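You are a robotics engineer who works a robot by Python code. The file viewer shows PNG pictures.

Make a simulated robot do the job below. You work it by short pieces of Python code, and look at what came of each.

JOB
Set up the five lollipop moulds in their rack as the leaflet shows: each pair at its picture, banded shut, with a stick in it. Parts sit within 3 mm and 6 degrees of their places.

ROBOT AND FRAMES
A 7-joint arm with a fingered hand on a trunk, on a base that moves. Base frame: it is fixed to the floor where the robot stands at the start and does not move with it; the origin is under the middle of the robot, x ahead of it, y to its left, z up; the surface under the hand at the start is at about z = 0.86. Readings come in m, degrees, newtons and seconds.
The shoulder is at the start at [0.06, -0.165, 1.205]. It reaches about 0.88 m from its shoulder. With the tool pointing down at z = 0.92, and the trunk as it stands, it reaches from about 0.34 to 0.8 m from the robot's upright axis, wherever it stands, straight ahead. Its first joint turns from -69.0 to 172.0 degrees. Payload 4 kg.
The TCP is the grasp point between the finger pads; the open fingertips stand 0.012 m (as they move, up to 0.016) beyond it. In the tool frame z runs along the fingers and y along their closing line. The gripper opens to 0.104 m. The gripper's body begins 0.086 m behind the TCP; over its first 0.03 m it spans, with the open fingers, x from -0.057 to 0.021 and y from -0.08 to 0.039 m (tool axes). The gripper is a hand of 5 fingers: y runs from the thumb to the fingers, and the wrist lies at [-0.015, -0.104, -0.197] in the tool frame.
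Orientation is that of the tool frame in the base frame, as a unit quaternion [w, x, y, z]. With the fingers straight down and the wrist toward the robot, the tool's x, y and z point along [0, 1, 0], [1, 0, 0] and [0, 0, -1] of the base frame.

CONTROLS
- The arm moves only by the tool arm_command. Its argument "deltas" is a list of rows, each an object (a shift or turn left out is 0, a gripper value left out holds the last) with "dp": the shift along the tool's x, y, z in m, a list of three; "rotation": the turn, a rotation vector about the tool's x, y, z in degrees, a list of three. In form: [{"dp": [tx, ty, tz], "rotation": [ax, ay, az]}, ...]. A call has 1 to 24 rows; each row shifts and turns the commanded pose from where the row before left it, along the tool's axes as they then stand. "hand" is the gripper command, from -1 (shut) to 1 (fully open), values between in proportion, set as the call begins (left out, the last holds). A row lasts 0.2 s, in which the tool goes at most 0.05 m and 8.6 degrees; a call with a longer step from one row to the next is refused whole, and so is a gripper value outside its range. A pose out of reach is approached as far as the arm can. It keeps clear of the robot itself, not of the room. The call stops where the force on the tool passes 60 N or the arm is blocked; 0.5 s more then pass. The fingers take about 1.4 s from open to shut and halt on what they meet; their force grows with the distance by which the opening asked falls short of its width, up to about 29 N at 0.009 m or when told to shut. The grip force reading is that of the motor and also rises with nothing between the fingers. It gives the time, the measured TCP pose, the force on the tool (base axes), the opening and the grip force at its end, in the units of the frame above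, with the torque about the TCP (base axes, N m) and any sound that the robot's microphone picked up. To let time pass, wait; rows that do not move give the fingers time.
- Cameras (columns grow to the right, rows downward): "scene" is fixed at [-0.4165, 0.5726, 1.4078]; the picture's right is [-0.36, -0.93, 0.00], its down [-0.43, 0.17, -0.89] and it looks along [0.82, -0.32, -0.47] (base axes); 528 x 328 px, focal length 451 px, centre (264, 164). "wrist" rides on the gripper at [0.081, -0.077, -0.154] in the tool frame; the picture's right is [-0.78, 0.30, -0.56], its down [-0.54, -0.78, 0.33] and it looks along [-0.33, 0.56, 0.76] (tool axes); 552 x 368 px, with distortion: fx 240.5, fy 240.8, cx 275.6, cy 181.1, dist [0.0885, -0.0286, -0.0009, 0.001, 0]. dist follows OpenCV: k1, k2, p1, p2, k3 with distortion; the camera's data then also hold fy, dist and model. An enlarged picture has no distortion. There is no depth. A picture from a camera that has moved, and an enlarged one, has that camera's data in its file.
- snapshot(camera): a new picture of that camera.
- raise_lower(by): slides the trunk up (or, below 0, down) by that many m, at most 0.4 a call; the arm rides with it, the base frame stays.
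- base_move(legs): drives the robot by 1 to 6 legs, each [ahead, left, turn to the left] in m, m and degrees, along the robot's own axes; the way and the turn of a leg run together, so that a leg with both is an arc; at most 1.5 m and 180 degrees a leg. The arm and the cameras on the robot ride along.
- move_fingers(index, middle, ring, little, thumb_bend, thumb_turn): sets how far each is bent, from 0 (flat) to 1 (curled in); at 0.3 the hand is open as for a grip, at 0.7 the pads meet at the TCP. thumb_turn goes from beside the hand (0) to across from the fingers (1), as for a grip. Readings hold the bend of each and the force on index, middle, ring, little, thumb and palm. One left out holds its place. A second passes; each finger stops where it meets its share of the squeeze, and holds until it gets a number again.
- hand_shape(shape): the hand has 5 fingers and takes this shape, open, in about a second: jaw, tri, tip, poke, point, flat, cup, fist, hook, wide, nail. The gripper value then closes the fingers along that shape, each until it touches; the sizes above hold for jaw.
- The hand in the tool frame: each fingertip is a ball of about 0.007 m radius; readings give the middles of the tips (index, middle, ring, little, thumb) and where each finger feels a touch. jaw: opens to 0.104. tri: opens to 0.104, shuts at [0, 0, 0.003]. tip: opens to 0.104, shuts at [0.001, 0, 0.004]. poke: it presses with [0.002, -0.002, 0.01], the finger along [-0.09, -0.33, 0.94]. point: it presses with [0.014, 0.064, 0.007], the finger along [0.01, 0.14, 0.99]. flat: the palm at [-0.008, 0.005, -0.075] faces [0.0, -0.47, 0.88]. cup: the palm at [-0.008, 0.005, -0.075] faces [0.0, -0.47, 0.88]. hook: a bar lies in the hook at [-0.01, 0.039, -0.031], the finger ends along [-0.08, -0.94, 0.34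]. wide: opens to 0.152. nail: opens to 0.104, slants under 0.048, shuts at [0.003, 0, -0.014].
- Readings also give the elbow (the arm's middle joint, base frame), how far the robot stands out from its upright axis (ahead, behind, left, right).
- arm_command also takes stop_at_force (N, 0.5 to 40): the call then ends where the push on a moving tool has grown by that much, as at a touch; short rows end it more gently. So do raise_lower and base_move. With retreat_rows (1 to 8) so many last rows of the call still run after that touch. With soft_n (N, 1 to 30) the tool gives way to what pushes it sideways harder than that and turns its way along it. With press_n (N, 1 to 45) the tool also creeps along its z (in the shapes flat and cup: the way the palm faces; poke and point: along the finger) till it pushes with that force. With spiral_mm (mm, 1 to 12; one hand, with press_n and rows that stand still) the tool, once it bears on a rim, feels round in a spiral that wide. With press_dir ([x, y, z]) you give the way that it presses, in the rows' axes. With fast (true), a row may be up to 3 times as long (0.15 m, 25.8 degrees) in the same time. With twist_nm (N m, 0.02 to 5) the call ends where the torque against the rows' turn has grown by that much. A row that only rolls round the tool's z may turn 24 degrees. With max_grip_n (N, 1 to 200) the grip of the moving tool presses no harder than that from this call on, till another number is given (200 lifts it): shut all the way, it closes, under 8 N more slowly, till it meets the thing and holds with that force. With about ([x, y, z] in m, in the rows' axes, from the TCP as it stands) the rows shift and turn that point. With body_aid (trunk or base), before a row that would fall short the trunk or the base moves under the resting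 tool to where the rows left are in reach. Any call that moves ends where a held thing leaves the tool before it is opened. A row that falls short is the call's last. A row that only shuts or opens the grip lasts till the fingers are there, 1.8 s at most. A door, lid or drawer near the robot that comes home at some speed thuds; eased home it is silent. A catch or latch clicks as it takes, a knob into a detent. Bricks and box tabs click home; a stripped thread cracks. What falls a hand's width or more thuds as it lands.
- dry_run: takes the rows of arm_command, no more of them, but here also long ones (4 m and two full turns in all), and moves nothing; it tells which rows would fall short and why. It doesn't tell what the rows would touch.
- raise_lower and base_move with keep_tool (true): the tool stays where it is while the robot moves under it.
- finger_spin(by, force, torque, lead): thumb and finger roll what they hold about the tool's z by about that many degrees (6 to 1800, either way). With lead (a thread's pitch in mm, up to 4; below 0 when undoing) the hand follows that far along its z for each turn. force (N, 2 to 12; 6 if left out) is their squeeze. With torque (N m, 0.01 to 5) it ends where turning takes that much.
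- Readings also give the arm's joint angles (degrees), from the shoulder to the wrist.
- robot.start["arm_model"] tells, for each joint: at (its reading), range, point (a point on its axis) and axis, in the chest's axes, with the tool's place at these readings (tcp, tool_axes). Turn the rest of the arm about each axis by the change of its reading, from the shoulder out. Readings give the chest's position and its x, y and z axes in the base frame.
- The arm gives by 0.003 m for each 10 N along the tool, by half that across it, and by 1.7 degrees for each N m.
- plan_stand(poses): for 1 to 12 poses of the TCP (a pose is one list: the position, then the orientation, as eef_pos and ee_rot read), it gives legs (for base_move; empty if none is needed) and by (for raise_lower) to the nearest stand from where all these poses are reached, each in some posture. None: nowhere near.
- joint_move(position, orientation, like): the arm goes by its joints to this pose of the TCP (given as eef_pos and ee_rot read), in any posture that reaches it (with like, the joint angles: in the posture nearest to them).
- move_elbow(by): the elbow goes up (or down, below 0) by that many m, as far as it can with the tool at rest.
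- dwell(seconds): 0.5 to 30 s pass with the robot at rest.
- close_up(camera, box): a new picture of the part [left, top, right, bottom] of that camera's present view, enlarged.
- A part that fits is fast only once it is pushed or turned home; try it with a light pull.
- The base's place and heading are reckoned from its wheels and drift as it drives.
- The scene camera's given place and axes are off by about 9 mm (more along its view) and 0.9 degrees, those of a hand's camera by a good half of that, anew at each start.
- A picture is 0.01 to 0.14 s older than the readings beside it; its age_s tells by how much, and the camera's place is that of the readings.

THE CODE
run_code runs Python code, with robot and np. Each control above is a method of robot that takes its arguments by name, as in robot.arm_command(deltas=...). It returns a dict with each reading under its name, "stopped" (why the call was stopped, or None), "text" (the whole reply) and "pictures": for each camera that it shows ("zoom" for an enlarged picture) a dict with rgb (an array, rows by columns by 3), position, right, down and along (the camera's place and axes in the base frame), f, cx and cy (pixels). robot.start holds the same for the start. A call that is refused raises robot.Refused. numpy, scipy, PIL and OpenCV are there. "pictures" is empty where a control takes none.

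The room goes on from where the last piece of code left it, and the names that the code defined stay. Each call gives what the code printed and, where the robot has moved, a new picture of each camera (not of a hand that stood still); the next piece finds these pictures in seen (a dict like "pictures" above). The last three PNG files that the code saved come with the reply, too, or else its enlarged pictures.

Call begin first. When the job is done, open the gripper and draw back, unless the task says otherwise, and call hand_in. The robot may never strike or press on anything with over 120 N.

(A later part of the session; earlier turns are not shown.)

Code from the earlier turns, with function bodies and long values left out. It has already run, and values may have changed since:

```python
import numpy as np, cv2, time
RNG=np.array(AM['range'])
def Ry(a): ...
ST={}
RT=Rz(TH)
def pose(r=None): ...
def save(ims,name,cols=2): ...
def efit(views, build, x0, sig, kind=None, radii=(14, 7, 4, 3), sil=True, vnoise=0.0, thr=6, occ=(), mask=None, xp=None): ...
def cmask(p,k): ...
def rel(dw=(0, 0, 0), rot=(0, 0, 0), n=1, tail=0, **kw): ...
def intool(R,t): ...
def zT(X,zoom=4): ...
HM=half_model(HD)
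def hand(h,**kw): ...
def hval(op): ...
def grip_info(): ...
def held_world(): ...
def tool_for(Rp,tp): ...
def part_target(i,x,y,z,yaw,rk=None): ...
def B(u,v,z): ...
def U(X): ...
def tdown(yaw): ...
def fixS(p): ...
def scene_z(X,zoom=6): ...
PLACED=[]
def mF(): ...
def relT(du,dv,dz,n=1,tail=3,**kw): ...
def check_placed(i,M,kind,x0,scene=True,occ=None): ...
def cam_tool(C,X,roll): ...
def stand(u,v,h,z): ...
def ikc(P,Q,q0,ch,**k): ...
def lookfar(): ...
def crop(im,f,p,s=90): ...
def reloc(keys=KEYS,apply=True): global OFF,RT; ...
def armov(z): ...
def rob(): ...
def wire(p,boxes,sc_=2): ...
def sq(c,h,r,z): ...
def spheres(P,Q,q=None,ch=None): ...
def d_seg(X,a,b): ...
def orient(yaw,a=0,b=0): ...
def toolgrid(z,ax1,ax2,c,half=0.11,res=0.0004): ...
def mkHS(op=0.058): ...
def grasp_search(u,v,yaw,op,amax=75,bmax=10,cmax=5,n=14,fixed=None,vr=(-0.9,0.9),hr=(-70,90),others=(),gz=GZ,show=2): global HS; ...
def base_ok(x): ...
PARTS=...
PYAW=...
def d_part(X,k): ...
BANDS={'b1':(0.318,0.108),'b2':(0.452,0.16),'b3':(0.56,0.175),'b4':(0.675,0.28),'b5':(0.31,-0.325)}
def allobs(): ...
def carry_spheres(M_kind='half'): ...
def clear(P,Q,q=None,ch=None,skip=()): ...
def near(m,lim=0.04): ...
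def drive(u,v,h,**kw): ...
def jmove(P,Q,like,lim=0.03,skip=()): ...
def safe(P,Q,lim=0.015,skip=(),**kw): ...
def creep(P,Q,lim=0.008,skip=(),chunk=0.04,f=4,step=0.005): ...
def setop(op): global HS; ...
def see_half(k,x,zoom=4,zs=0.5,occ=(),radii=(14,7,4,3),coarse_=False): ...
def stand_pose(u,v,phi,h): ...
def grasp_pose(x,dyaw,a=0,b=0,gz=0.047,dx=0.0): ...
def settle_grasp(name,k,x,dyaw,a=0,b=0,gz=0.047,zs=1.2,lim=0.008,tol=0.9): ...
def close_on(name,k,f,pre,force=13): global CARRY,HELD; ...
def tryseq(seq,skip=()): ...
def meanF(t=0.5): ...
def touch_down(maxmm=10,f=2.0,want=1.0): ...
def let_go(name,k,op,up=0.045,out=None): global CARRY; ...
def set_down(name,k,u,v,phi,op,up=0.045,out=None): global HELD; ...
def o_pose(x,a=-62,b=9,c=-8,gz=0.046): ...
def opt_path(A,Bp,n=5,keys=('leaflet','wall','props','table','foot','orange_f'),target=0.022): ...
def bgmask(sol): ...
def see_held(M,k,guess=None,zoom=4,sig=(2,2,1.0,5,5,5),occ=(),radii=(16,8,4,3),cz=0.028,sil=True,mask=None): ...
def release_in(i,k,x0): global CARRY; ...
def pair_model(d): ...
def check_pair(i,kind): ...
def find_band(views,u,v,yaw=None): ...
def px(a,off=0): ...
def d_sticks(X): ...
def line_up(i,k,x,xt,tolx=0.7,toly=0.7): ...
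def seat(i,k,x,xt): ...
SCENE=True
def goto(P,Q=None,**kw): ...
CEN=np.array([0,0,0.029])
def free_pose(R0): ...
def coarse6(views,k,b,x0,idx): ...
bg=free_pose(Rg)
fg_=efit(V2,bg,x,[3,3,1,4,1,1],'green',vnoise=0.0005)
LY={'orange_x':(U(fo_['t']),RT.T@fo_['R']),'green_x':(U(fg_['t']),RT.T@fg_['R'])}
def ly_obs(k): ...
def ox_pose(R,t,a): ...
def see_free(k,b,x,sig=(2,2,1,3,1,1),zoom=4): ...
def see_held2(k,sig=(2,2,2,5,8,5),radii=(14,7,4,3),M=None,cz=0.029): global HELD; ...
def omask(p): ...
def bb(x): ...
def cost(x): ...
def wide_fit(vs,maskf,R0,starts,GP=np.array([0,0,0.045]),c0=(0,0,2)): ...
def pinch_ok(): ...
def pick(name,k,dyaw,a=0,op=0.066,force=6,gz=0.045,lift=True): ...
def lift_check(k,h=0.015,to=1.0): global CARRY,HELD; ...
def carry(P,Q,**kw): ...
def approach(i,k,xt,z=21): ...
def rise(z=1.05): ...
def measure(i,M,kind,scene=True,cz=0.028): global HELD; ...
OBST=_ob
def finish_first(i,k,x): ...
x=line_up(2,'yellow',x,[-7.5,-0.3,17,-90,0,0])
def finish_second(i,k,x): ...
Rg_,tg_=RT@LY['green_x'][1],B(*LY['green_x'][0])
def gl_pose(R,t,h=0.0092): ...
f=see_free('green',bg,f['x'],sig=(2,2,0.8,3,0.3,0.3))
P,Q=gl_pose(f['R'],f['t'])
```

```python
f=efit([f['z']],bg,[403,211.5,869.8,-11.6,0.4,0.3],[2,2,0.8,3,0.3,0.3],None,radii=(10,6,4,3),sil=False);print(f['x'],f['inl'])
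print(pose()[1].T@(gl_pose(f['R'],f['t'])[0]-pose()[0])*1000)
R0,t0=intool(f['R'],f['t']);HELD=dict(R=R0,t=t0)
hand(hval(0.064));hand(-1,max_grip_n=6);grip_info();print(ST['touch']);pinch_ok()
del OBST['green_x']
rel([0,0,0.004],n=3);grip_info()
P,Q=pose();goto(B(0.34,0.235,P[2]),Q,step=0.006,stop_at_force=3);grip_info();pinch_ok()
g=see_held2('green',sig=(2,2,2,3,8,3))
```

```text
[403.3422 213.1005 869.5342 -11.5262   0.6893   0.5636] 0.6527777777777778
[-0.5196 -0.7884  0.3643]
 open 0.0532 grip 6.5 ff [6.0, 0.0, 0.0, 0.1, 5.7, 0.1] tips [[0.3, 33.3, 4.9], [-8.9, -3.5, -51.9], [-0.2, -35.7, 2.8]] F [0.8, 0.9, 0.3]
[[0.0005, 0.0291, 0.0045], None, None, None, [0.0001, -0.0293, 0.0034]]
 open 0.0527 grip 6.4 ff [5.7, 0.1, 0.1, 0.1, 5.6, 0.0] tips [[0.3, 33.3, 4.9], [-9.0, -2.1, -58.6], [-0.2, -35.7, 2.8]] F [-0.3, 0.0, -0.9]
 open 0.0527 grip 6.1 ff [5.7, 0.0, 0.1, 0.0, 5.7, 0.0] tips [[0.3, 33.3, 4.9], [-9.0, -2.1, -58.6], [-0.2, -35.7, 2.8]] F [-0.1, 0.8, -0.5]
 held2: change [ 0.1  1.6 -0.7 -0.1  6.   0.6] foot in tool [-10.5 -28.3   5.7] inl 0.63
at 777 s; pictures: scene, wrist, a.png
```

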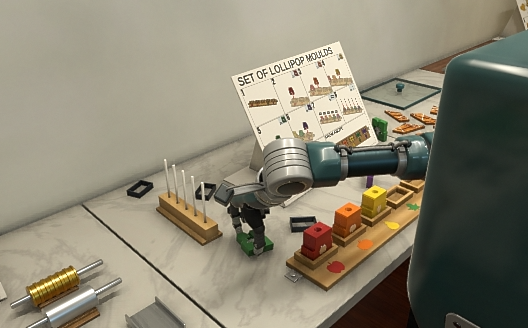

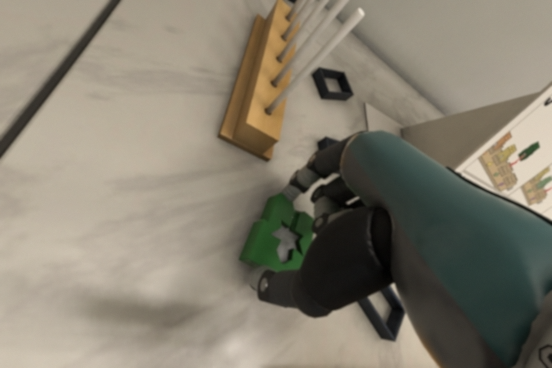

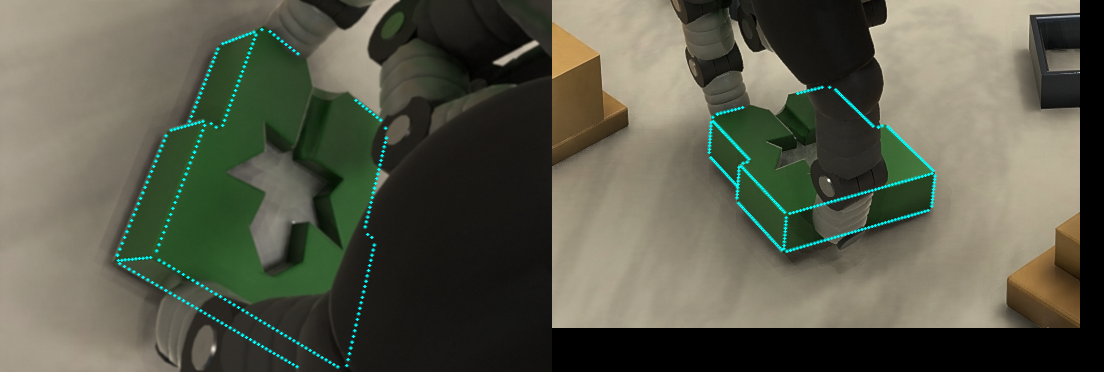

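```python
CARRY=None;z_=pose()[0][2];sk=('table',)
safe(B(0.315,0.29,z_),tdown(20),skip=sk,step=0.008,astep=3,lim=0.012);pinch_ok()
safe(B(0.305,0.315,z_),tdown(90),skip=sk,step=0.008,astep=4,lim=0.012);pinch_ok()
safe(B(0.3,0.305,z_),tdown(175),skip=sk,step=0.008,astep=4,lim=0.012);pinch_ok()
rel([0,0,-0.0035],n=3,stop_at_force=2);print(meanF())
hand(hval(0.064));setop(0.072)
R,t=held_world();c=U(t+R@CEN)*1000
rel([0,0,0.05],n=5);safe(B(0.27,0.29,1.0),tdown(110),skip=sk);safe(B(0.28,0.27,0.97),tdown(85),skip=sk)
f=see_free('green',bg,np.r_[c[:2],869.8,175,0,0],sig=(4,4,0.8,4,0.3,0.3));fg2=f;save(f['ims'],'a.png')
```

```text
[ 0.1484 -0.191  -0.43  ]
 seen [302.8 317.7 869.3 175.2  -0.1   0.1] inl 0.99
at 797 s; pictures: scene, wrist, a.png
```

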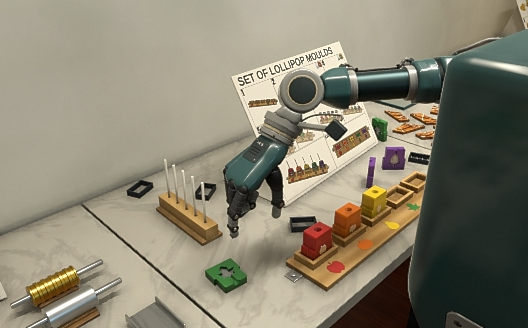

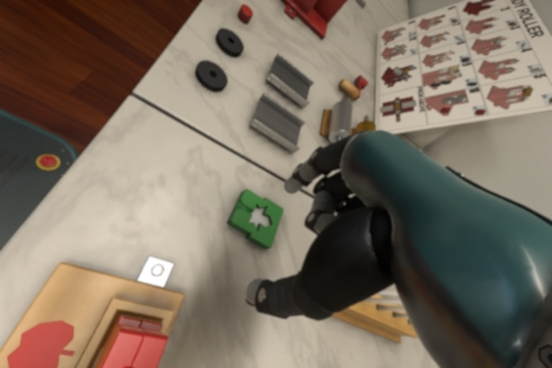

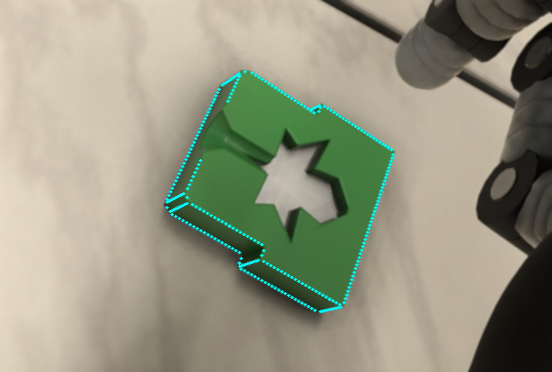

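```python
setop(0.062)
def gw_pose(R,t,a=-40,h=0.0092):
    yaw=np.degrees(np.arctan2(*((RT.T@R)[:,2])[[1,0]]))-90;Q=orient(yaw,a);C=t+R@[0,0,0.046];C[2]+=h-0.0069
    return C-Q@[0,0,0.003],Q
P,Q=gw_pose(f['R'],f['t']);sk=('table',)
tryseq([(P+[0,0,0.09],Q),(P,Q)])
safe(P+[0,0,0.09],Q);safe(P+[0,0,0.025],Q,step=0.015,skip=sk,lim=0.01)
f=see_free('green',bg,f['x'],sig=(2,2,1,3,0.3,0.3));P,Q=gw_pose(f['R'],f['t'])
creep(P,Q,skip=sk,lim=0.005,f=2.5)
for it in range(2):
    f=see_free('green',bg,f['x'],sig=(2,2,1,3,0.3,0.3));P,Q=gw_pose(f['R'],f['t']);e=pose()[1].T@(P-pose()[0])*1000;print(e.round(1),ST.get('touch'))
    if np.linalg.norm(e)<1.0 or f['inl']<0.5: break
    goto(P,Q,stop_at_force=2.5)
save(f['ims']+[scene_z(P)],'a.png')
```

```text
[0.284 0.319 0.964] True [ 53.  54. -79. 125.  31. -41. -14.] {}
[0.284 0.319 0.874] True [ 43.  50. -80. 115.  18. -32. -12.] {'table': -0.0}
 seen [300.2 315.5 868.  175.   -0.2   0. ] inl 0.95
 crept to [0.2821 0.3179 0.8744] q [41.8, 50.5, -79.5, 115.7, 18.2, -33.1, -12.2] {}
 seen [301.2 317.2 868.9 175.1   0.1  -0. ] inl 0.78
[0.4 0.9 0.9] None
 seen [301.9 317.7 867.7 175.1   0.2  -0. ] inl 0.78
[ 0.3  0.2 -0.2] None
at 803 s; pictures: scene, wrist, a.png
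```

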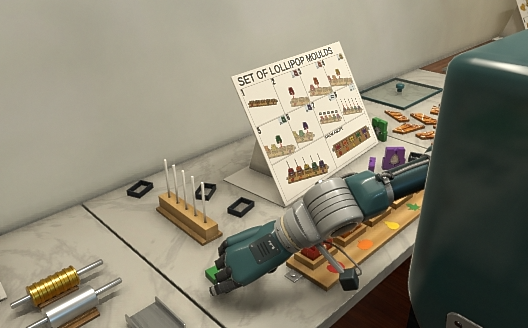

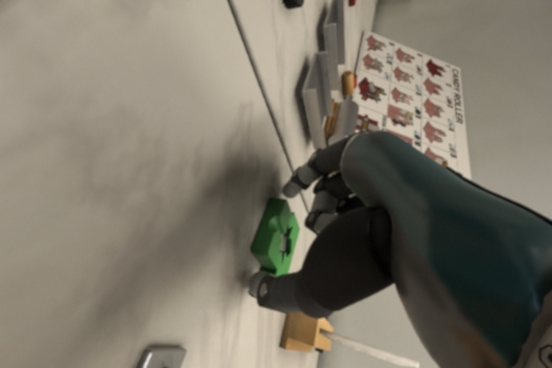

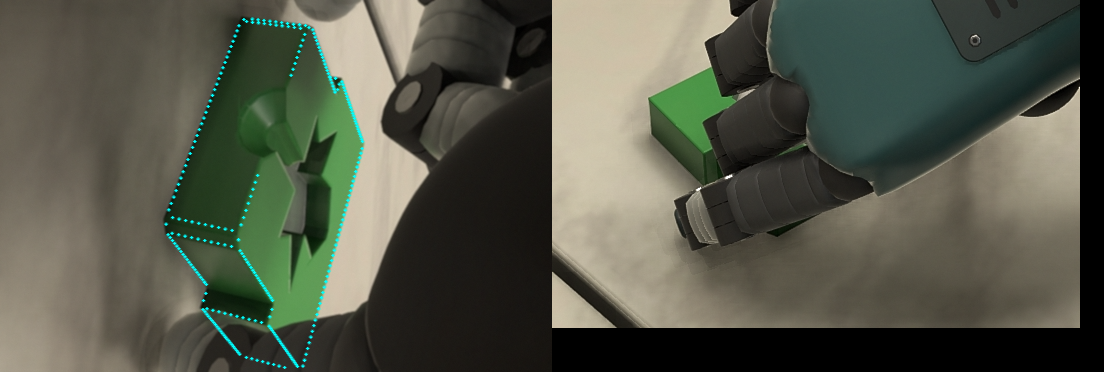

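```python
HELD=dict(zip('Rt',intool(f['R'],f['t'])));H0=dict(HELD)
hand(hval(0.053));hand(-1,max_grip_n=6);grip_info();pinch_ok()
rel([0,0,0.012],n=4);grip_info()
rel([0,0,0.045],n=12);grip_info();pinch_ok()
P,Q=pose();C=P+Q@np.array([0,0,0.01])
save([zT(C,2.5)['rgb'],scene_z(C)['rgb']],'a.png')
```

```text
open 0.0404 grip 6.3 ff [5.4, 0.1, 0.1, 0.0, 5.2, 0.0] tips [[-0.8, 27.4, 3.5], [-9.5, -3.3, -52.9], [-0.1, -30.0, 2.4]] F [0.1, -0.1, 0.8]
 open 0.0399 grip 6.2 ff [5.5, 0.1, 0.0, 0.1, 5.5, 0.0] tips [[-0.8, 27.4, 3.5], [-8.1, -1.7, -59.2], [-0.1, -30.0, 2.4]] F [0.0, -0.4, -0.7]
 open 0.0416 grip 6.3 ff [5.9, 0.2, 0.1, 0.0, 5.9, 0.0] tips [[-0.8, 27.4, 3.5], [-8.1, -1.7, -59.2], [-0.1, -30.0, 2.4]] F [-0.7, -1.3, -1.4]
at 809 s; pictures: scene, wrist, a.png
```

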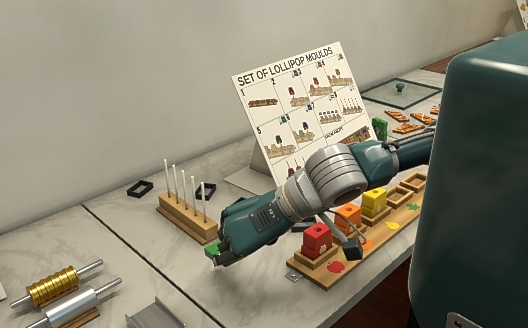

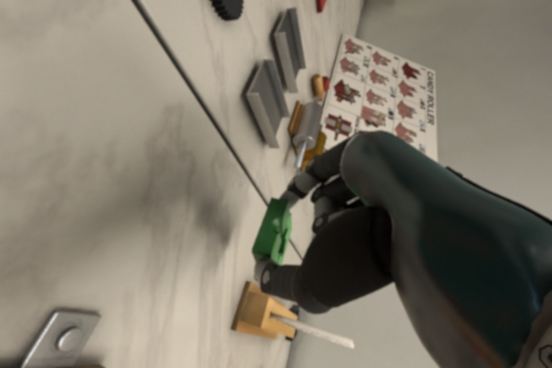

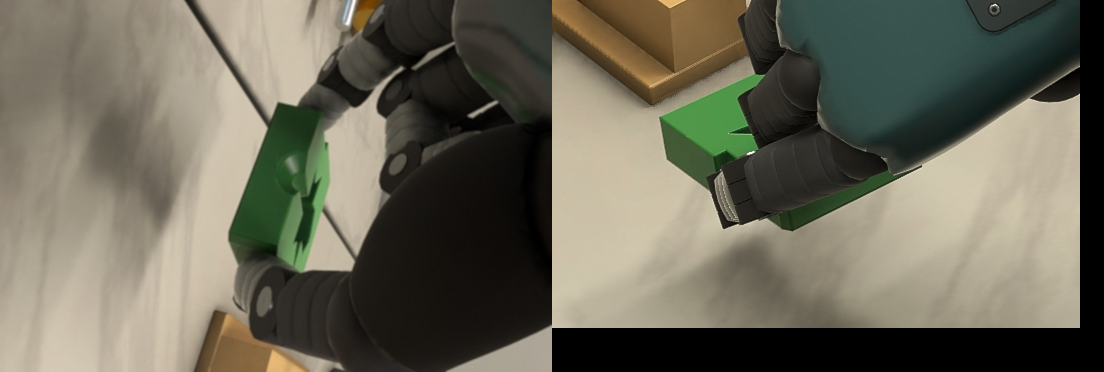

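```python
g=see_held2('green',sig=(2,2,2,4,10,4))
R,t=held_world();print('part axes in table frame\n',(RT.T@R).round(3),U(t));print('part in tool\n',HELD['R'].round(3));print(ST['joints'] if 'joints' in ST else list(ST.keys()))
CARRY=carry_spheres()
```

```text
held2: change [-2.5 -0.6  1.8  0.4  3.2  0.2] foot in tool [-33.9  -0.6  37.8] inl 0.28
part axes in table frame
 [[-0.093  0.052 -0.994]
 [-0.996 -0.003  0.093]
 [ 0.002  0.999  0.052]] [0.3316 0.3148 0.9245]
part in tool
 [[ 0.    -0.686  0.727]
 [-1.     0.004  0.005]
 [-0.006 -0.727 -0.686]]
['stopped', 'text', 'time_s', 'eef_pos', 'ee_rot', 'ft_force', 'torque', 'opening', 'grasp_force', 'shape', 'bend', 'finger forces', 'fingertips', 'touch', 'joint angles', 'elbow', "joints allow a turn about the tool's z of", 'trunk travel left (down, up)', 'robot x, y, heading', 'stands out', 'chest position', 'chest axes', 'pictures']
at 809 s; pictures: a.png
```

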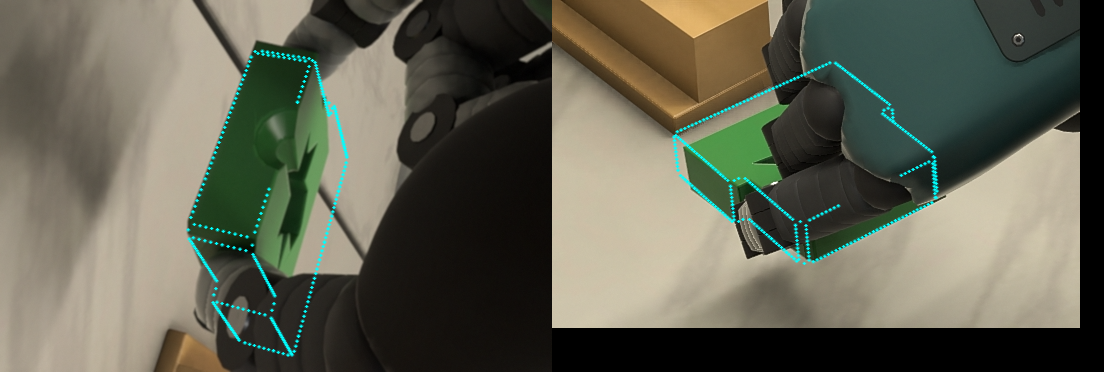

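```python
P,Q=pose();C=P+Q@np.array([0,0,0.01]);vs=[zT(C,3),scene_z(C)]
GP=H0['R'].T@(np.array([0,0,0.003])-H0['t']);print('grip point in part',GP*1000)
g=wide_fit(vs,lambda p:cmask(p,'green'),H0['R'],[Ry(a) for a in(0,10,-10,20)],GP=GP,c0=(0,0,3))
R,t=g['R'],g['t'];print((RT.T@R).round(3),U(t))
```

```text
grip point in part [ 0.2107  2.3382 45.6697]
[(np.float64(-0.85), array([-2., -2.,  5.,  3., 10.,  1.])), (np.float64(-0.85), array([-2., -1.,  5.,  4., 10.,  3.])), (np.float64(-0.84), array([-2., -0.,  5.,  5., 10.,  3.]))]
[-0.4722 -1.4287  1.6331  0.673   9.7404  0.5845] 0.531390134529148
[[-0.1    0.165 -0.981]
 [-0.995 -0.014  0.099]
 [ 0.002  0.986  0.165]] [0.3273 0.314  0.9206]
at 809 s; pictures: a.png
```

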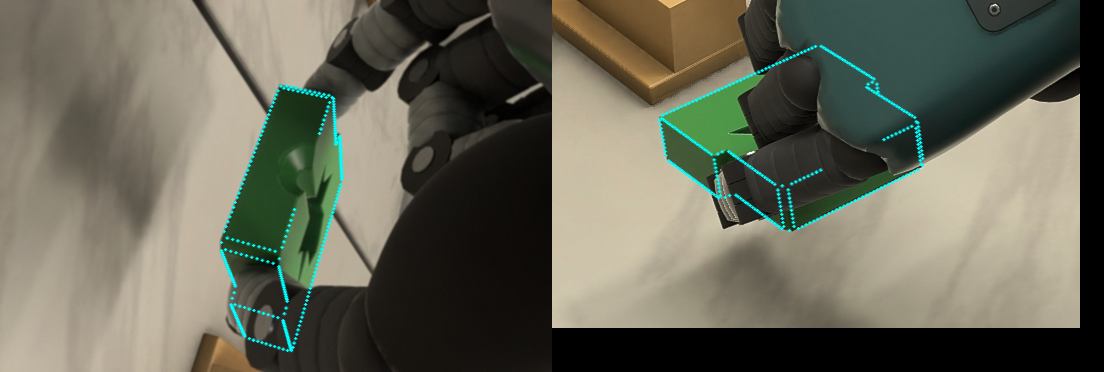

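```python
HELD=dict(zip('Rt',intool(g['R'],g['t'])));CARRY=carry_spheres()
print(PARTS,PYAW,BANDS);print(np.round(ST['joint angles']),RNG)
P0,Q0=pose();print(U(P0))
for phi in(-95,-120,-70,-140):
    for u,v in((0.28,0.305),(0.24,0.30)):
        Pe,Qe=stand_pose(u,v,phi,0.03)
        print(phi,u,v);tryseq([(np.r_[P0[:2],0.96],Q0),(Pe+[0,0,0.02],Qe),stand_pose(u,v,phi,0.002)],skip=('~table',))
```

```text
{'purple_n': (0.3296, -0.2387), 'green_r': (0.462, -0.362), 'purple_s': (np.float64(0.32895056200676914), np.float64(-0.1379504072829943))} {'yellow_n': np.float64(-78.82211265177331), 'purple_n': 46.6, 'green_r': -4, 'green_l': 84.2, 'orange_l': np.float64(179.81277828361456), 'yellow_f': 104, 'orange_f': -110.6, 'red_f': 110.1, 'purple_f': -3.6, 'purple_s': np.float64(-59.038033976646624), 'red_s': np.float64(180.4326988504251), 'orange_s': np.float64(104.99464344827034), 'orange_x': 0, 'yellow_s': np.float64(125.53437312647434)} {'b1': (0.318, 0.108), 'b2': (0.4532, 0.1592), 'b3': (0.5596, 0.1773), 'b4': (0.6733, 0.2794), 'b5': (0.31, -0.325)}
[ 47.  53. -78. 123.  24. -39. -13.] [[ -66.  170.]
 [ -23.  147.]
 [-147.  147.]
 [   2.  144.]
 [-164.  164.]
 [-115.  115.]
 [-172.  172.]]
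[0.2816 0.3199 0.9314]
-95 0.28 0.305
[0.282 0.32  0.96 ] True [ 51.  54. -78. 126.  29. -41. -14.] {}
[0.283 0.306 0.96 ] True [ 67.  32. -80.  65. 126. -85. -46.] {}
[0.283 0.306 0.912] True [ 63.  29. -81.  58. 125. -84. -52.] {'sticks': 0.026}
-95 0.24 0.3
[0.282 0.32  0.96 ] True [ 51.  54. -78. 126.  29. -41. -14.] {}
[0.243 0.301 0.96 ] True [ 65.  38. -80.  77. 126. -81. -42.] {}
[0.243 0.301 0.912] True [ 61.  36. -81.  71. 124. -79. -48.] {}
-120 0.28 0.305
[0.282 0.32  0.96 ] True [ 51.  54. -78. 126.  29. -41. -14.] {}
[0.283 0.305 0.96 ] True [ 59.  44. -74.  82. 122. -64. -27.] {}
[0.283 0.305 0.912] True [ 55.  42. -74.  77. 122. -63. -32.] {}
-120 0.24 0.3
[0.282 0.32  0.96 ] True [ 51.  54. -78. 126.  29. -41. -14.] {}
[0.243 0.3   0.96 ] True [ 57.  50. -74.  92. 121. -60. -24.] {}
[0.243 0.3   0.912] True [ 53.  48. -75.  87. 121. -59. -30.] {}
-70 0.28 0.305
[0.282 0.32  0.96 ] True [ 51.  54. -78. 126.  29. -41. -14.] {}
[0.282 0.307 0.96 ] True [  72.   18.  -87.   49.  125. -103.  -65.] {}
[0.282 0.307 0.912] True [  68.   14.  -89.   40.  122. -102.  -71.] {'sticks': -0.001}
-70 0.24 0.3
[0.282 0.32  0.96 ] True [ 51.  54. -78. 126.  29. -41. -14.] {}
[0.242 0.302 0.96 ] True [ 70.  26. -87.  65. 125. -98. -59.] {}
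[0.242 0.302 0.912] True [ 67.  23. -89.  58. 123. -96. -64.] {'sticks': 0.014}
-140 0.28 0.305
[0.282 0.32  0.96 ] True [ 51.  54. -78. 126.  29. -41. -14.] {}
[0.283 0.303 0.96 ] True [ 52.  53. -69.  96. 111. -46.  -6.] {}
[0.283 0.303 0.912] True [ 48.  50. -70.  91. 112. -44. -13.] {}
-140 0.24 0.3
[0.282 0.32  0.96 ] True [ 51.  54. -78. 126.  29. -41. -14.] {}
[0.243 0.298 0.96 ] True [ 49.  58. -70. 105. 110. -42.  -4.] {}
[0.243 0.298 0.912] True [ 45.  56. -71. 100. 111. -40. -11.] {}
at 809 s; pictures: none, as the robot has not moved
```

```python
P0,Q0=pose();safe(np.r_[P0[:2],0.955],Q0,lim=0.005,step=0.01)
Pe,Qe=stand_pose(0.255,0.30,-110,0.035)
safe(Pe,Qe,step=0.012,astep=3.5,lim=0.008);grip_info();pinch_ok()
P,Q=pose();R,t=held_world();C=t+R@[0,0,0.03];vs=[zT(C,3),scene_z(C)]
g=wide_fit(vs,lambda p:cmask(p,'green'),HELD['R'],[Ry(a) for a in(0,10,-10)],GP=GP,c0=(0,0,2))
R,t=g['R'],g['t'];print((RT.T@R).round(3),U(t))
```

```text
open 0.0416 grip 6.4 ff [5.8, 0.0, 0.1, 0.0, 5.8, 0.0] tips [[-0.8, 27.4, 3.5], [-8.1, -1.7, -59.2], [-0.1, -30.0, 2.4]] F [-0.3, -0.4, -1.9]
[(np.float64(-0.87), array([ 1., -1.,  0.,  1., -6., -2.])), (np.float64(-0.87), array([ 1., -1.,  1.,  1., -6., -2.])), (np.float64(-0.87), array([ 1., -1., -0., -0., -5., -2.]))]
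[ 0.3073 -1.0537  1.2057 -0.0241 -6.4942 -0.0728] 0.7201783723522854
[[-0.339  0.935 -0.103]
 [-0.941 -0.336  0.041]
 [ 0.004  0.111  0.994]] [0.2599 0.2988 0.8984]
at 815 s; pictures: scene, wrist, a.png
```

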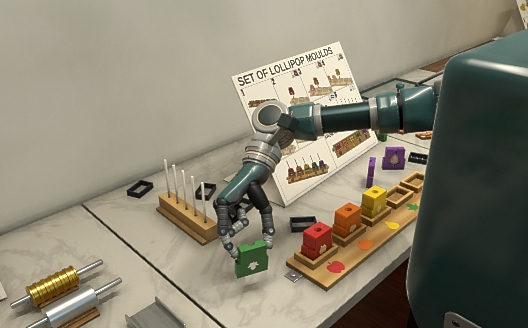

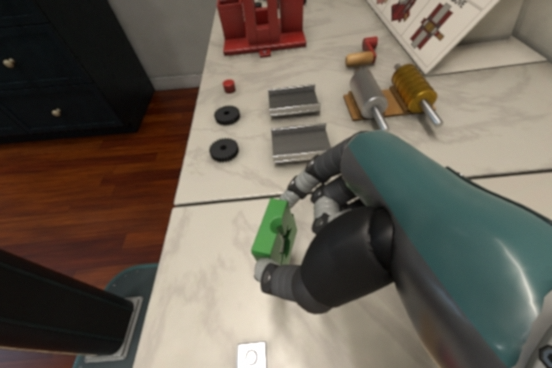

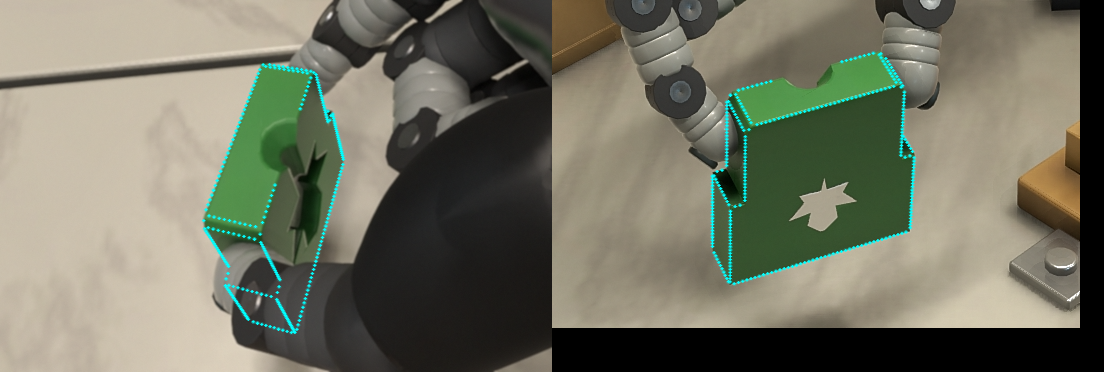

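```python
HELD=dict(zip('Rt',intool(g['R'],g['t'])));CARRY=carry_spheres()
safe(*stand_pose(0.26,0.305,-110,0.008),skip=('~table','~foot'),lim=0.008,step=0.008,astep=2)
g=see_held2('green',sig=(1.5,1.5,1.5,3,5,3))
R,t=held_world();print((RT.T@R).round(3),U(t));grip_info()
```

```text
held2: change [-1.7 -0.3  0.3  0.2 -1.5 -2.4] foot in tool [-33.9  -0.5  33.7] inl 0.77
[[-0.316  0.948 -0.034]
 [-0.948 -0.316 -0.017]
 [-0.027  0.027  0.999]] [0.2616 0.305  0.8693]
 open 0.0416 grip 6.0 ff [5.5, 0.0, 0.0, 0.0, 5.4, 0.1] tips [[-0.8, 27.4, 3.5], [-8.1, -1.7, -59.2], [-2.0, -29.5, 3.3]] F [-0.2, 0.7, 0.2]
at 816 s; pictures: scene, wrist, a.png
```

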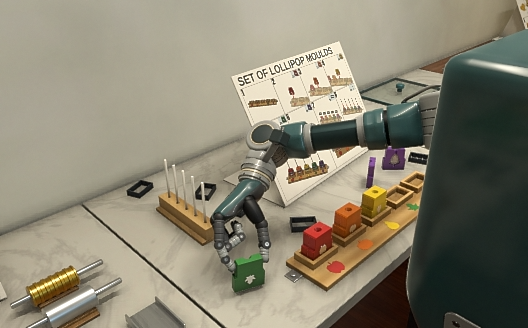

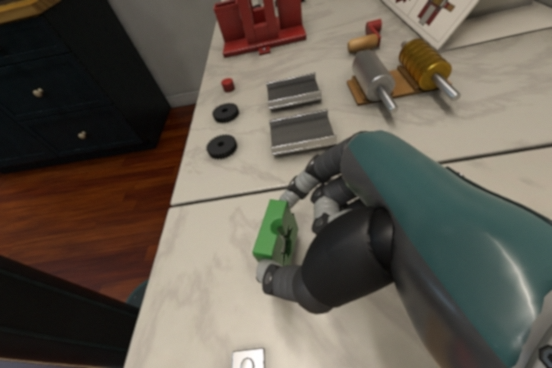

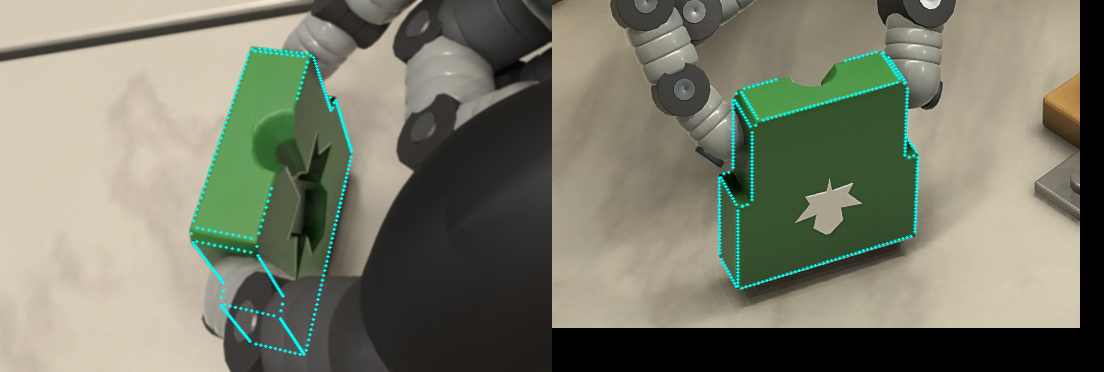

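```python
goto(*stand_pose(0.2616,0.305,-108.5,0.004),step=0.003)
F=touch_down(9)
g=see_held2('green',sig=(1.5,1.5,1.5,3,3,3))
R,t=held_world();print((RT.T@R).round(3),U(t));grip_info()
```

```text
STOPPED stopped in row 7: the force on the tool changed by as much as was asked; the commanded pose now lies on the row's line, as far along as the tool got
 touch: F0 [ 0.08  0.06 -0.81] F [-0.51 -0.53  1.13] foot z 862.3 tilt [-0.1 -0.1]
 held2: change [ 0.6  0.1  0.7 -1.1  0.1  1.6] foot in tool [-33.2  -0.7  34.5] inl 0.77
[[-0.346  0.938  0.002]
 [-0.938 -0.346  0.005]
 [ 0.005 -0.     1.   ]] [0.2622 0.3049 0.8623]
 open 0.0412 grip 5.5 ff [5.8, 0.0, 0.0, 0.1, 6.3, 0.0] tips [[0.3, 25.1, 4.7], [-8.1, -1.7, -59.2], [-0.2, -30.2, 2.9]] F [-0.2, -0.1, 0.5]
at 822 s; pictures: scene, wrist, a.png
```

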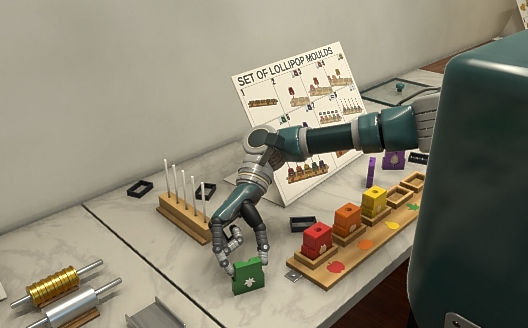

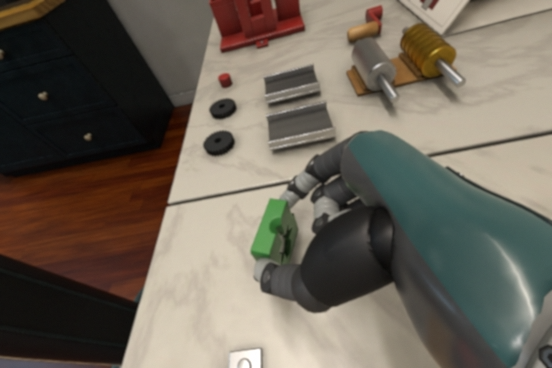

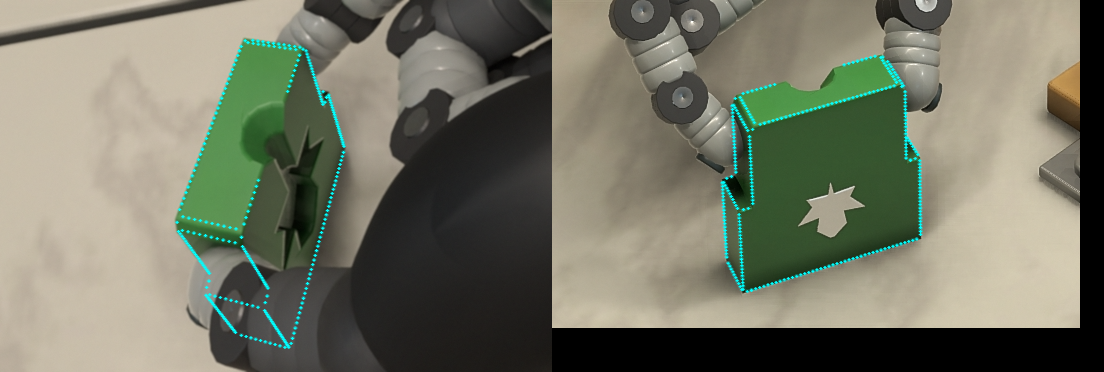

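```python
g=let_go('green_s','green',0.066,up=0.05);print(PARTS,PYAW['green_s'],g['inl'])
```

```text
seen [ 261.8  304.1  862.7 -110.5] inl 0.45
{'purple_n': (0.3296, -0.2387), 'green_r': (0.462, -0.362), 'purple_s': (np.float64(0.32895056200676914), np.float64(-0.1379504072829943)), 'green_s': (np.float64(0.2618381225757065), np.float64(0.304146940771346))} -110.50189599006481 0.45454545454545453
at 825 s; pictures: scene, wrist, a.png
```

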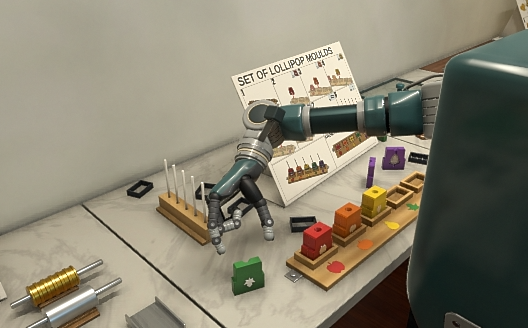

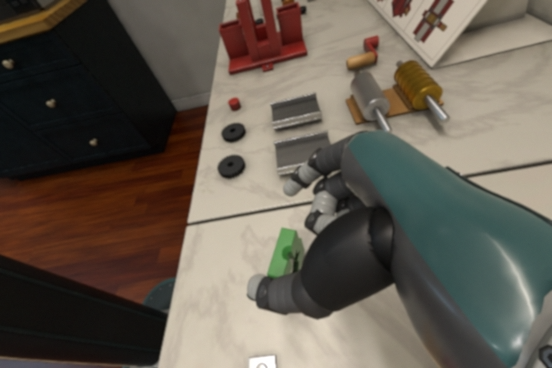

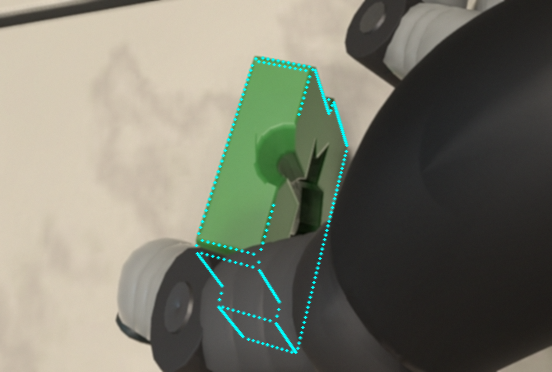

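```python
rise(1.03)
safe(B(0.24,0.22,1.10),tdown(70));print(np.round(ST['joint angles']),ST['elbow'],rob())
for u,v in[(-0.2,0.0),(-0.2,-0.1),(-0.15,0.0)]:
    print(u,v);o=grasp_search(0.462,-0.362,-4,0.066,amax=25,fixed=[u,v,0,1.285],n=3,show=1)
HS=mkHS(0.066)
```

```text
[ 75.  68. -69. 120. 102. -65. -21.] [0.0501, -0.0884, 1.2482] [-0.2013  0.3641 -0.0213]
-0.2 0.0
   [-0.2  -0.    0.    1.28] [25.  7.  5.] [  80.   48. -115.   43.  152.  -42.  -29.] {'leaflet': 0.034, 'table': 0.035, 'neigh': 0.048, 'foot': 0.046}
-0.2 -0.1
   [-0.2  -0.1   0.    1.28] [25.  7.  5.] [  89.   45. -130.   62.  152.  -25.  -17.] {'leaflet': 0.034, 'table': 0.035, 'neigh': 0.048, 'foot': 0.046}
-0.15 0.0
   [-0.15 -0.    0.    1.29] [25.  7.  5.] [ 34.  25.  18.  61.  44. -85. -19.] {'leaflet': 0.034, 'table': 0.035, 'neigh': 0.048, 'foot': 0.046}
at 828 s; pictures: scene, wrist
```

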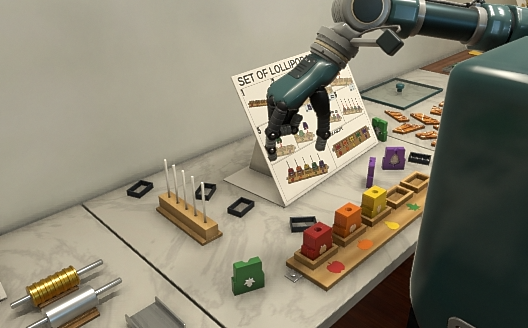

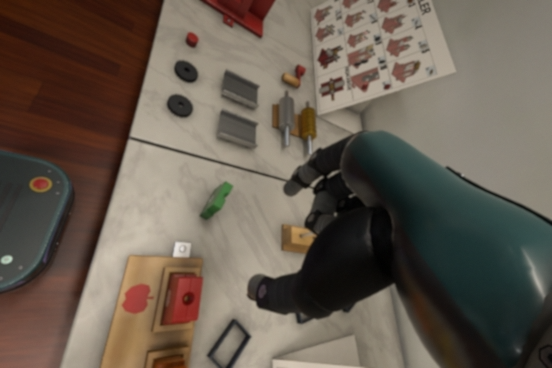

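```python
drive(-0.2,0.05,0)
safe(B(0.27,-0.08,1.1),tdown(70));reloc();print(rob())
x=np.array([462,-362,0,-4.])
for a in(0,8,15,22):
    P,Q=grasp_pose(x,0,a,gz=0.045);print('a',a);tryseq([(B(0.33,-0.3,1.08),tdown(20)),(P+[0,0,0.085],Q),(P,Q)],skip=('green_r',))
```

```text
base at [-0.196  0.049  0.179]
reloc n=4 shift [-1.2  1.4  0. ] turn 0.20
[-0.1946  0.0485 -0.0191]
a 0
[ 0.33 -0.3   1.08] True [ 72.  82. -70. 104.  86. -56.   3.] {}
[ 0.462 -0.362  0.996] True [ 70.  61. -74.  72.  70. -50.  19.] {'leaflet': 0.028}
[ 0.462 -0.362  0.911] True [ 63.  57. -76.  66.  69. -40.  18.] {'leaflet': 0.018}
a 8
[ 0.33 -0.3   1.08] True [ 72.  82. -70. 104.  86. -56.   3.] {}
[ 0.462 -0.362  0.996] True [ 69.  61. -72.  68.  82. -48.  12.] {'leaflet': 0.028}
[ 0.462 -0.362  0.911] True [ 61.  57. -74.  61.  84. -38.   8.] {'leaflet': 0.028}
a 15
[ 0.33 -0.3   1.08] True [ 72.  82. -70. 104.  86. -56.   3.] {}
[ 0.462 -0.363  0.996] True [ 68.  61. -71.  64.  93. -47.   5.] {'leaflet': 0.028}
[ 0.462 -0.363  0.911] True [ 60.  57. -71.  57.  97. -39.  -2.] {'leaflet': 0.028}
a 22
[ 0.33 -0.3   1.08] True [ 72.  82. -70. 104.  86. -56.   3.] {}
[ 0.462 -0.363  0.996] True [ 66.  61. -69.  60. 103. -47.  -2.] {'leaflet': 0.028}
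[ 0.462 -0.363  0.911] True [ 58.  55. -67.  51. 109. -41. -12.] {'leaflet': 0.028}
at 832 s; pictures: scene, wrist, 1464_zoom.png, 1465_zoom.png, 1466_zoom.png
```

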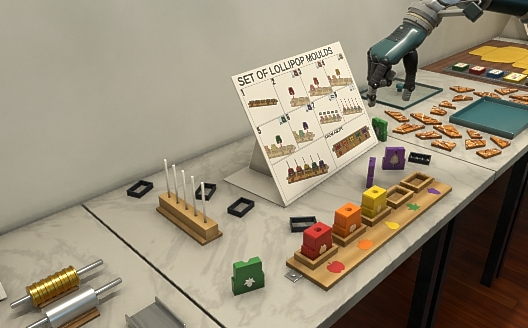

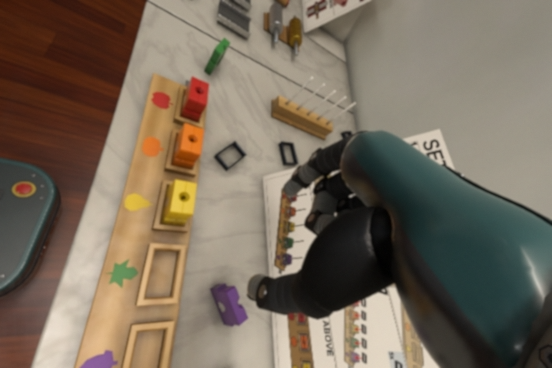

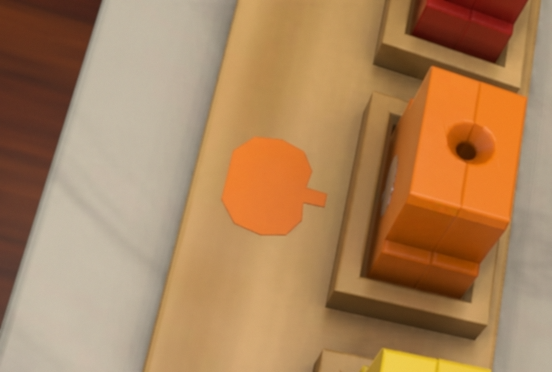

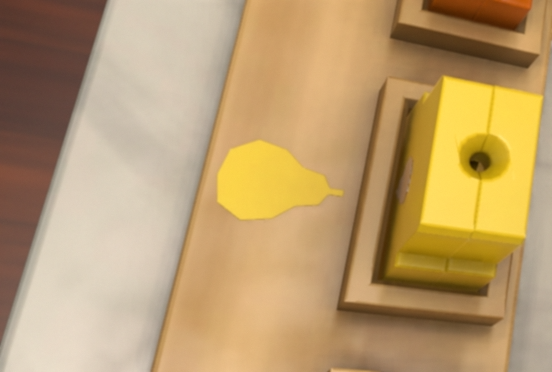

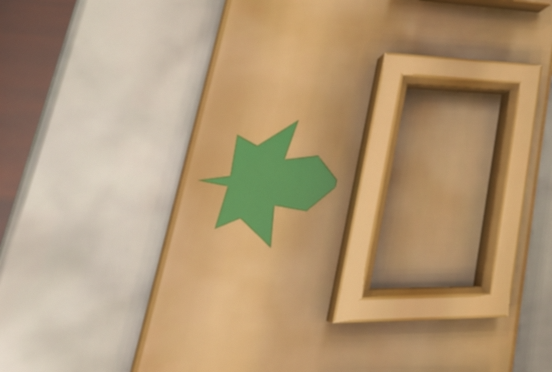

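```python
safe(B(0.33,-0.3,1.08),tdown(20))
x=np.array([462,-362,0,-4.]);P,Q=grasp_pose(x,0,8,gz=0.045)
safe(P+[0,0,0.085],Q,skip=('green_r',))
f=see_half('green',x,zs=1.0,coarse_=True);save(f['ims'],'a.png');print(f['x'],f['inl'],ST['elbow'])
```

```text
at [ 0.4604 -0.3627  0.9995] err mm [-1.6 -0.2  3.7] deg 0.21 F [-0.5, 0.3, 0.1] q [70.8, 62.4, -74.2, 69.6, 82.4, -48.0, 12.6]
 seen [ 460.2 -368.2  863.1   -8.5] inl 0.98
[ 460.1834 -368.1808  863.0512   -8.4582] 0.9816849816849816 [0.1913, -0.3489, 1.2225]
at 836 s; pictures: scene, wrist, a.png
```

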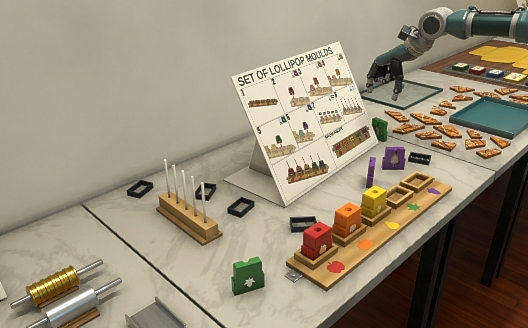

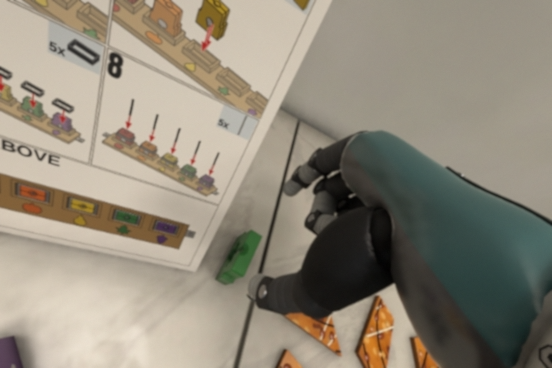

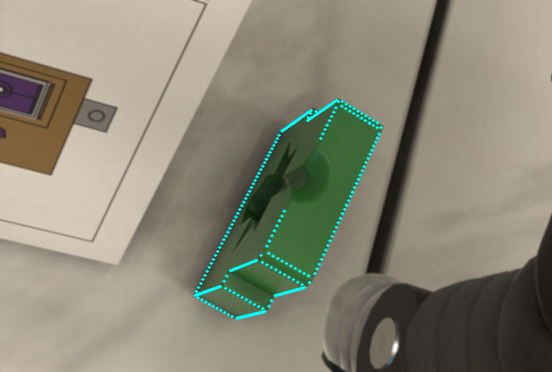

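```python
PARTS['green_r']=(f['x'][0]/1000,f['x'][1]/1000);PYAW['green_r']=f['x'][3]
g=pick('green_r','green',0,a=8,lift=False);print('green_r' in PARTS)
g=lift_check('green',0.015,1.01);save(g['ims'],'a.png')
```

```text
seen [ 459.6 -368.9  863.1   -8.8] inl 0.98
 crept to [ 0.4592 -0.3691  0.9114] q [62.4, 58.7, -76.0, 64.1, 78.2, -37.4, 18.1] {}
 seen [ 459.4 -368.1  863.3   -8.6] inl 0.83
 err tool mm [0.5 0.1 0.2]
 open 0.0423 grip 5.5 ff [5.2, 0.0, 0.1, 0.0, 5.2, 0.0] tips [[0.1, 27.2, 4.7], [-9.0, -4.7, -51.9], [0.8, -28.3, 2.5]] F [-0.1, 0.9, 0.1]
 touch [[-0.0006, 0.0222, 0.004], None, None, None, [0.0003, -0.0241, 0.0032]]
 held: change [ 0.7 -0.7 -0.3  0.1  0.1  0.3] foot in tool [-5.  -0.6 47.5] inl 0.80
False
 held: change [-0.3  0.6  0.8  0.4 -0.5 -0.8] foot in tool [-5.7 -0.4 48.3] inl 0.79
 open 0.0422 grip 5.9 ff [5.0, 0.0, 0.0, 0.1, 5.1, 0.1] tips [[0.1, 27.2, 4.7], [-9.4, -1.2, -59.2], [0.8, -28.3, 2.5]] F [0.6, 0.0, -1.1]
at 846 s; pictures: scene, wrist, a.png
```

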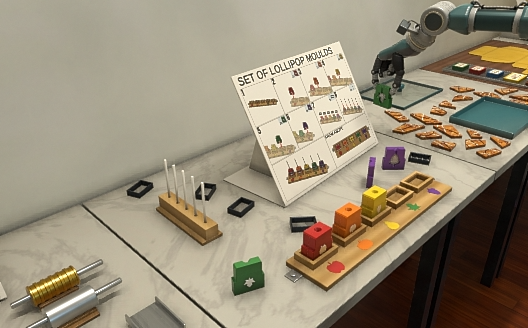

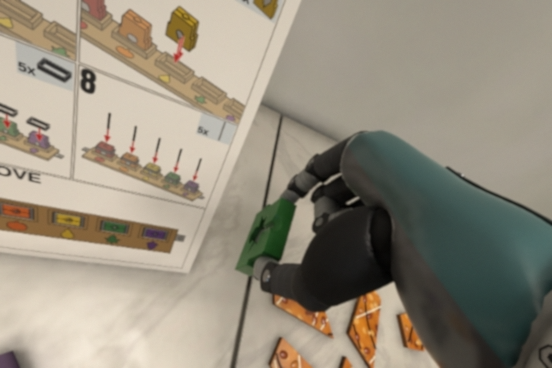

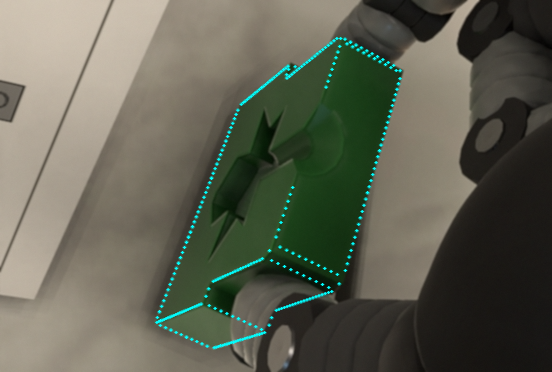

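```python
P,Q=pose()
seq=[(B(0.34,-0.35,1.02),Q),(B(0.27,-0.2,1.02),orient(50,8)),tool_for(*part_target(3,6.7,0,78,90))]
tryseq(seq);print(SCENE)
for P_,Q_ in seq[:2]: carry(P_,Q_)
x=approach(3,'green',6.7);print(ST['elbow'])
```

```text
[ 0.34 -0.35  1.02] True [ 66.  83. -75. 101.  71. -46.  36.] {}
[ 0.27 -0.2   1.02] True [ 66.  78. -74. 108. 106. -53. -26.] {}
[ 0.245 -0.101  1.002] True [ 67.  60. -75. 104. 112. -70. -53.] {}
True
 held: change [-0.1 -0.5  0.1  0.6 -0.9  0.8] foot in tool [-6.5 -1.4 48.3] inl 0.74
 rack off [ 1.8  -0.79 -0.63 -0.05] inl 0.90 med 0.28
 wrist only [ 6.26 -0.74 20.48 89.23 -0.95  0.97] both [ 6.33 -0.72 20.41 89.36 -0.91  0.95] inl 0.78
[0.1905, -0.3356, 1.1912]
at 856 s; pictures: scene, wrist, a.png
```

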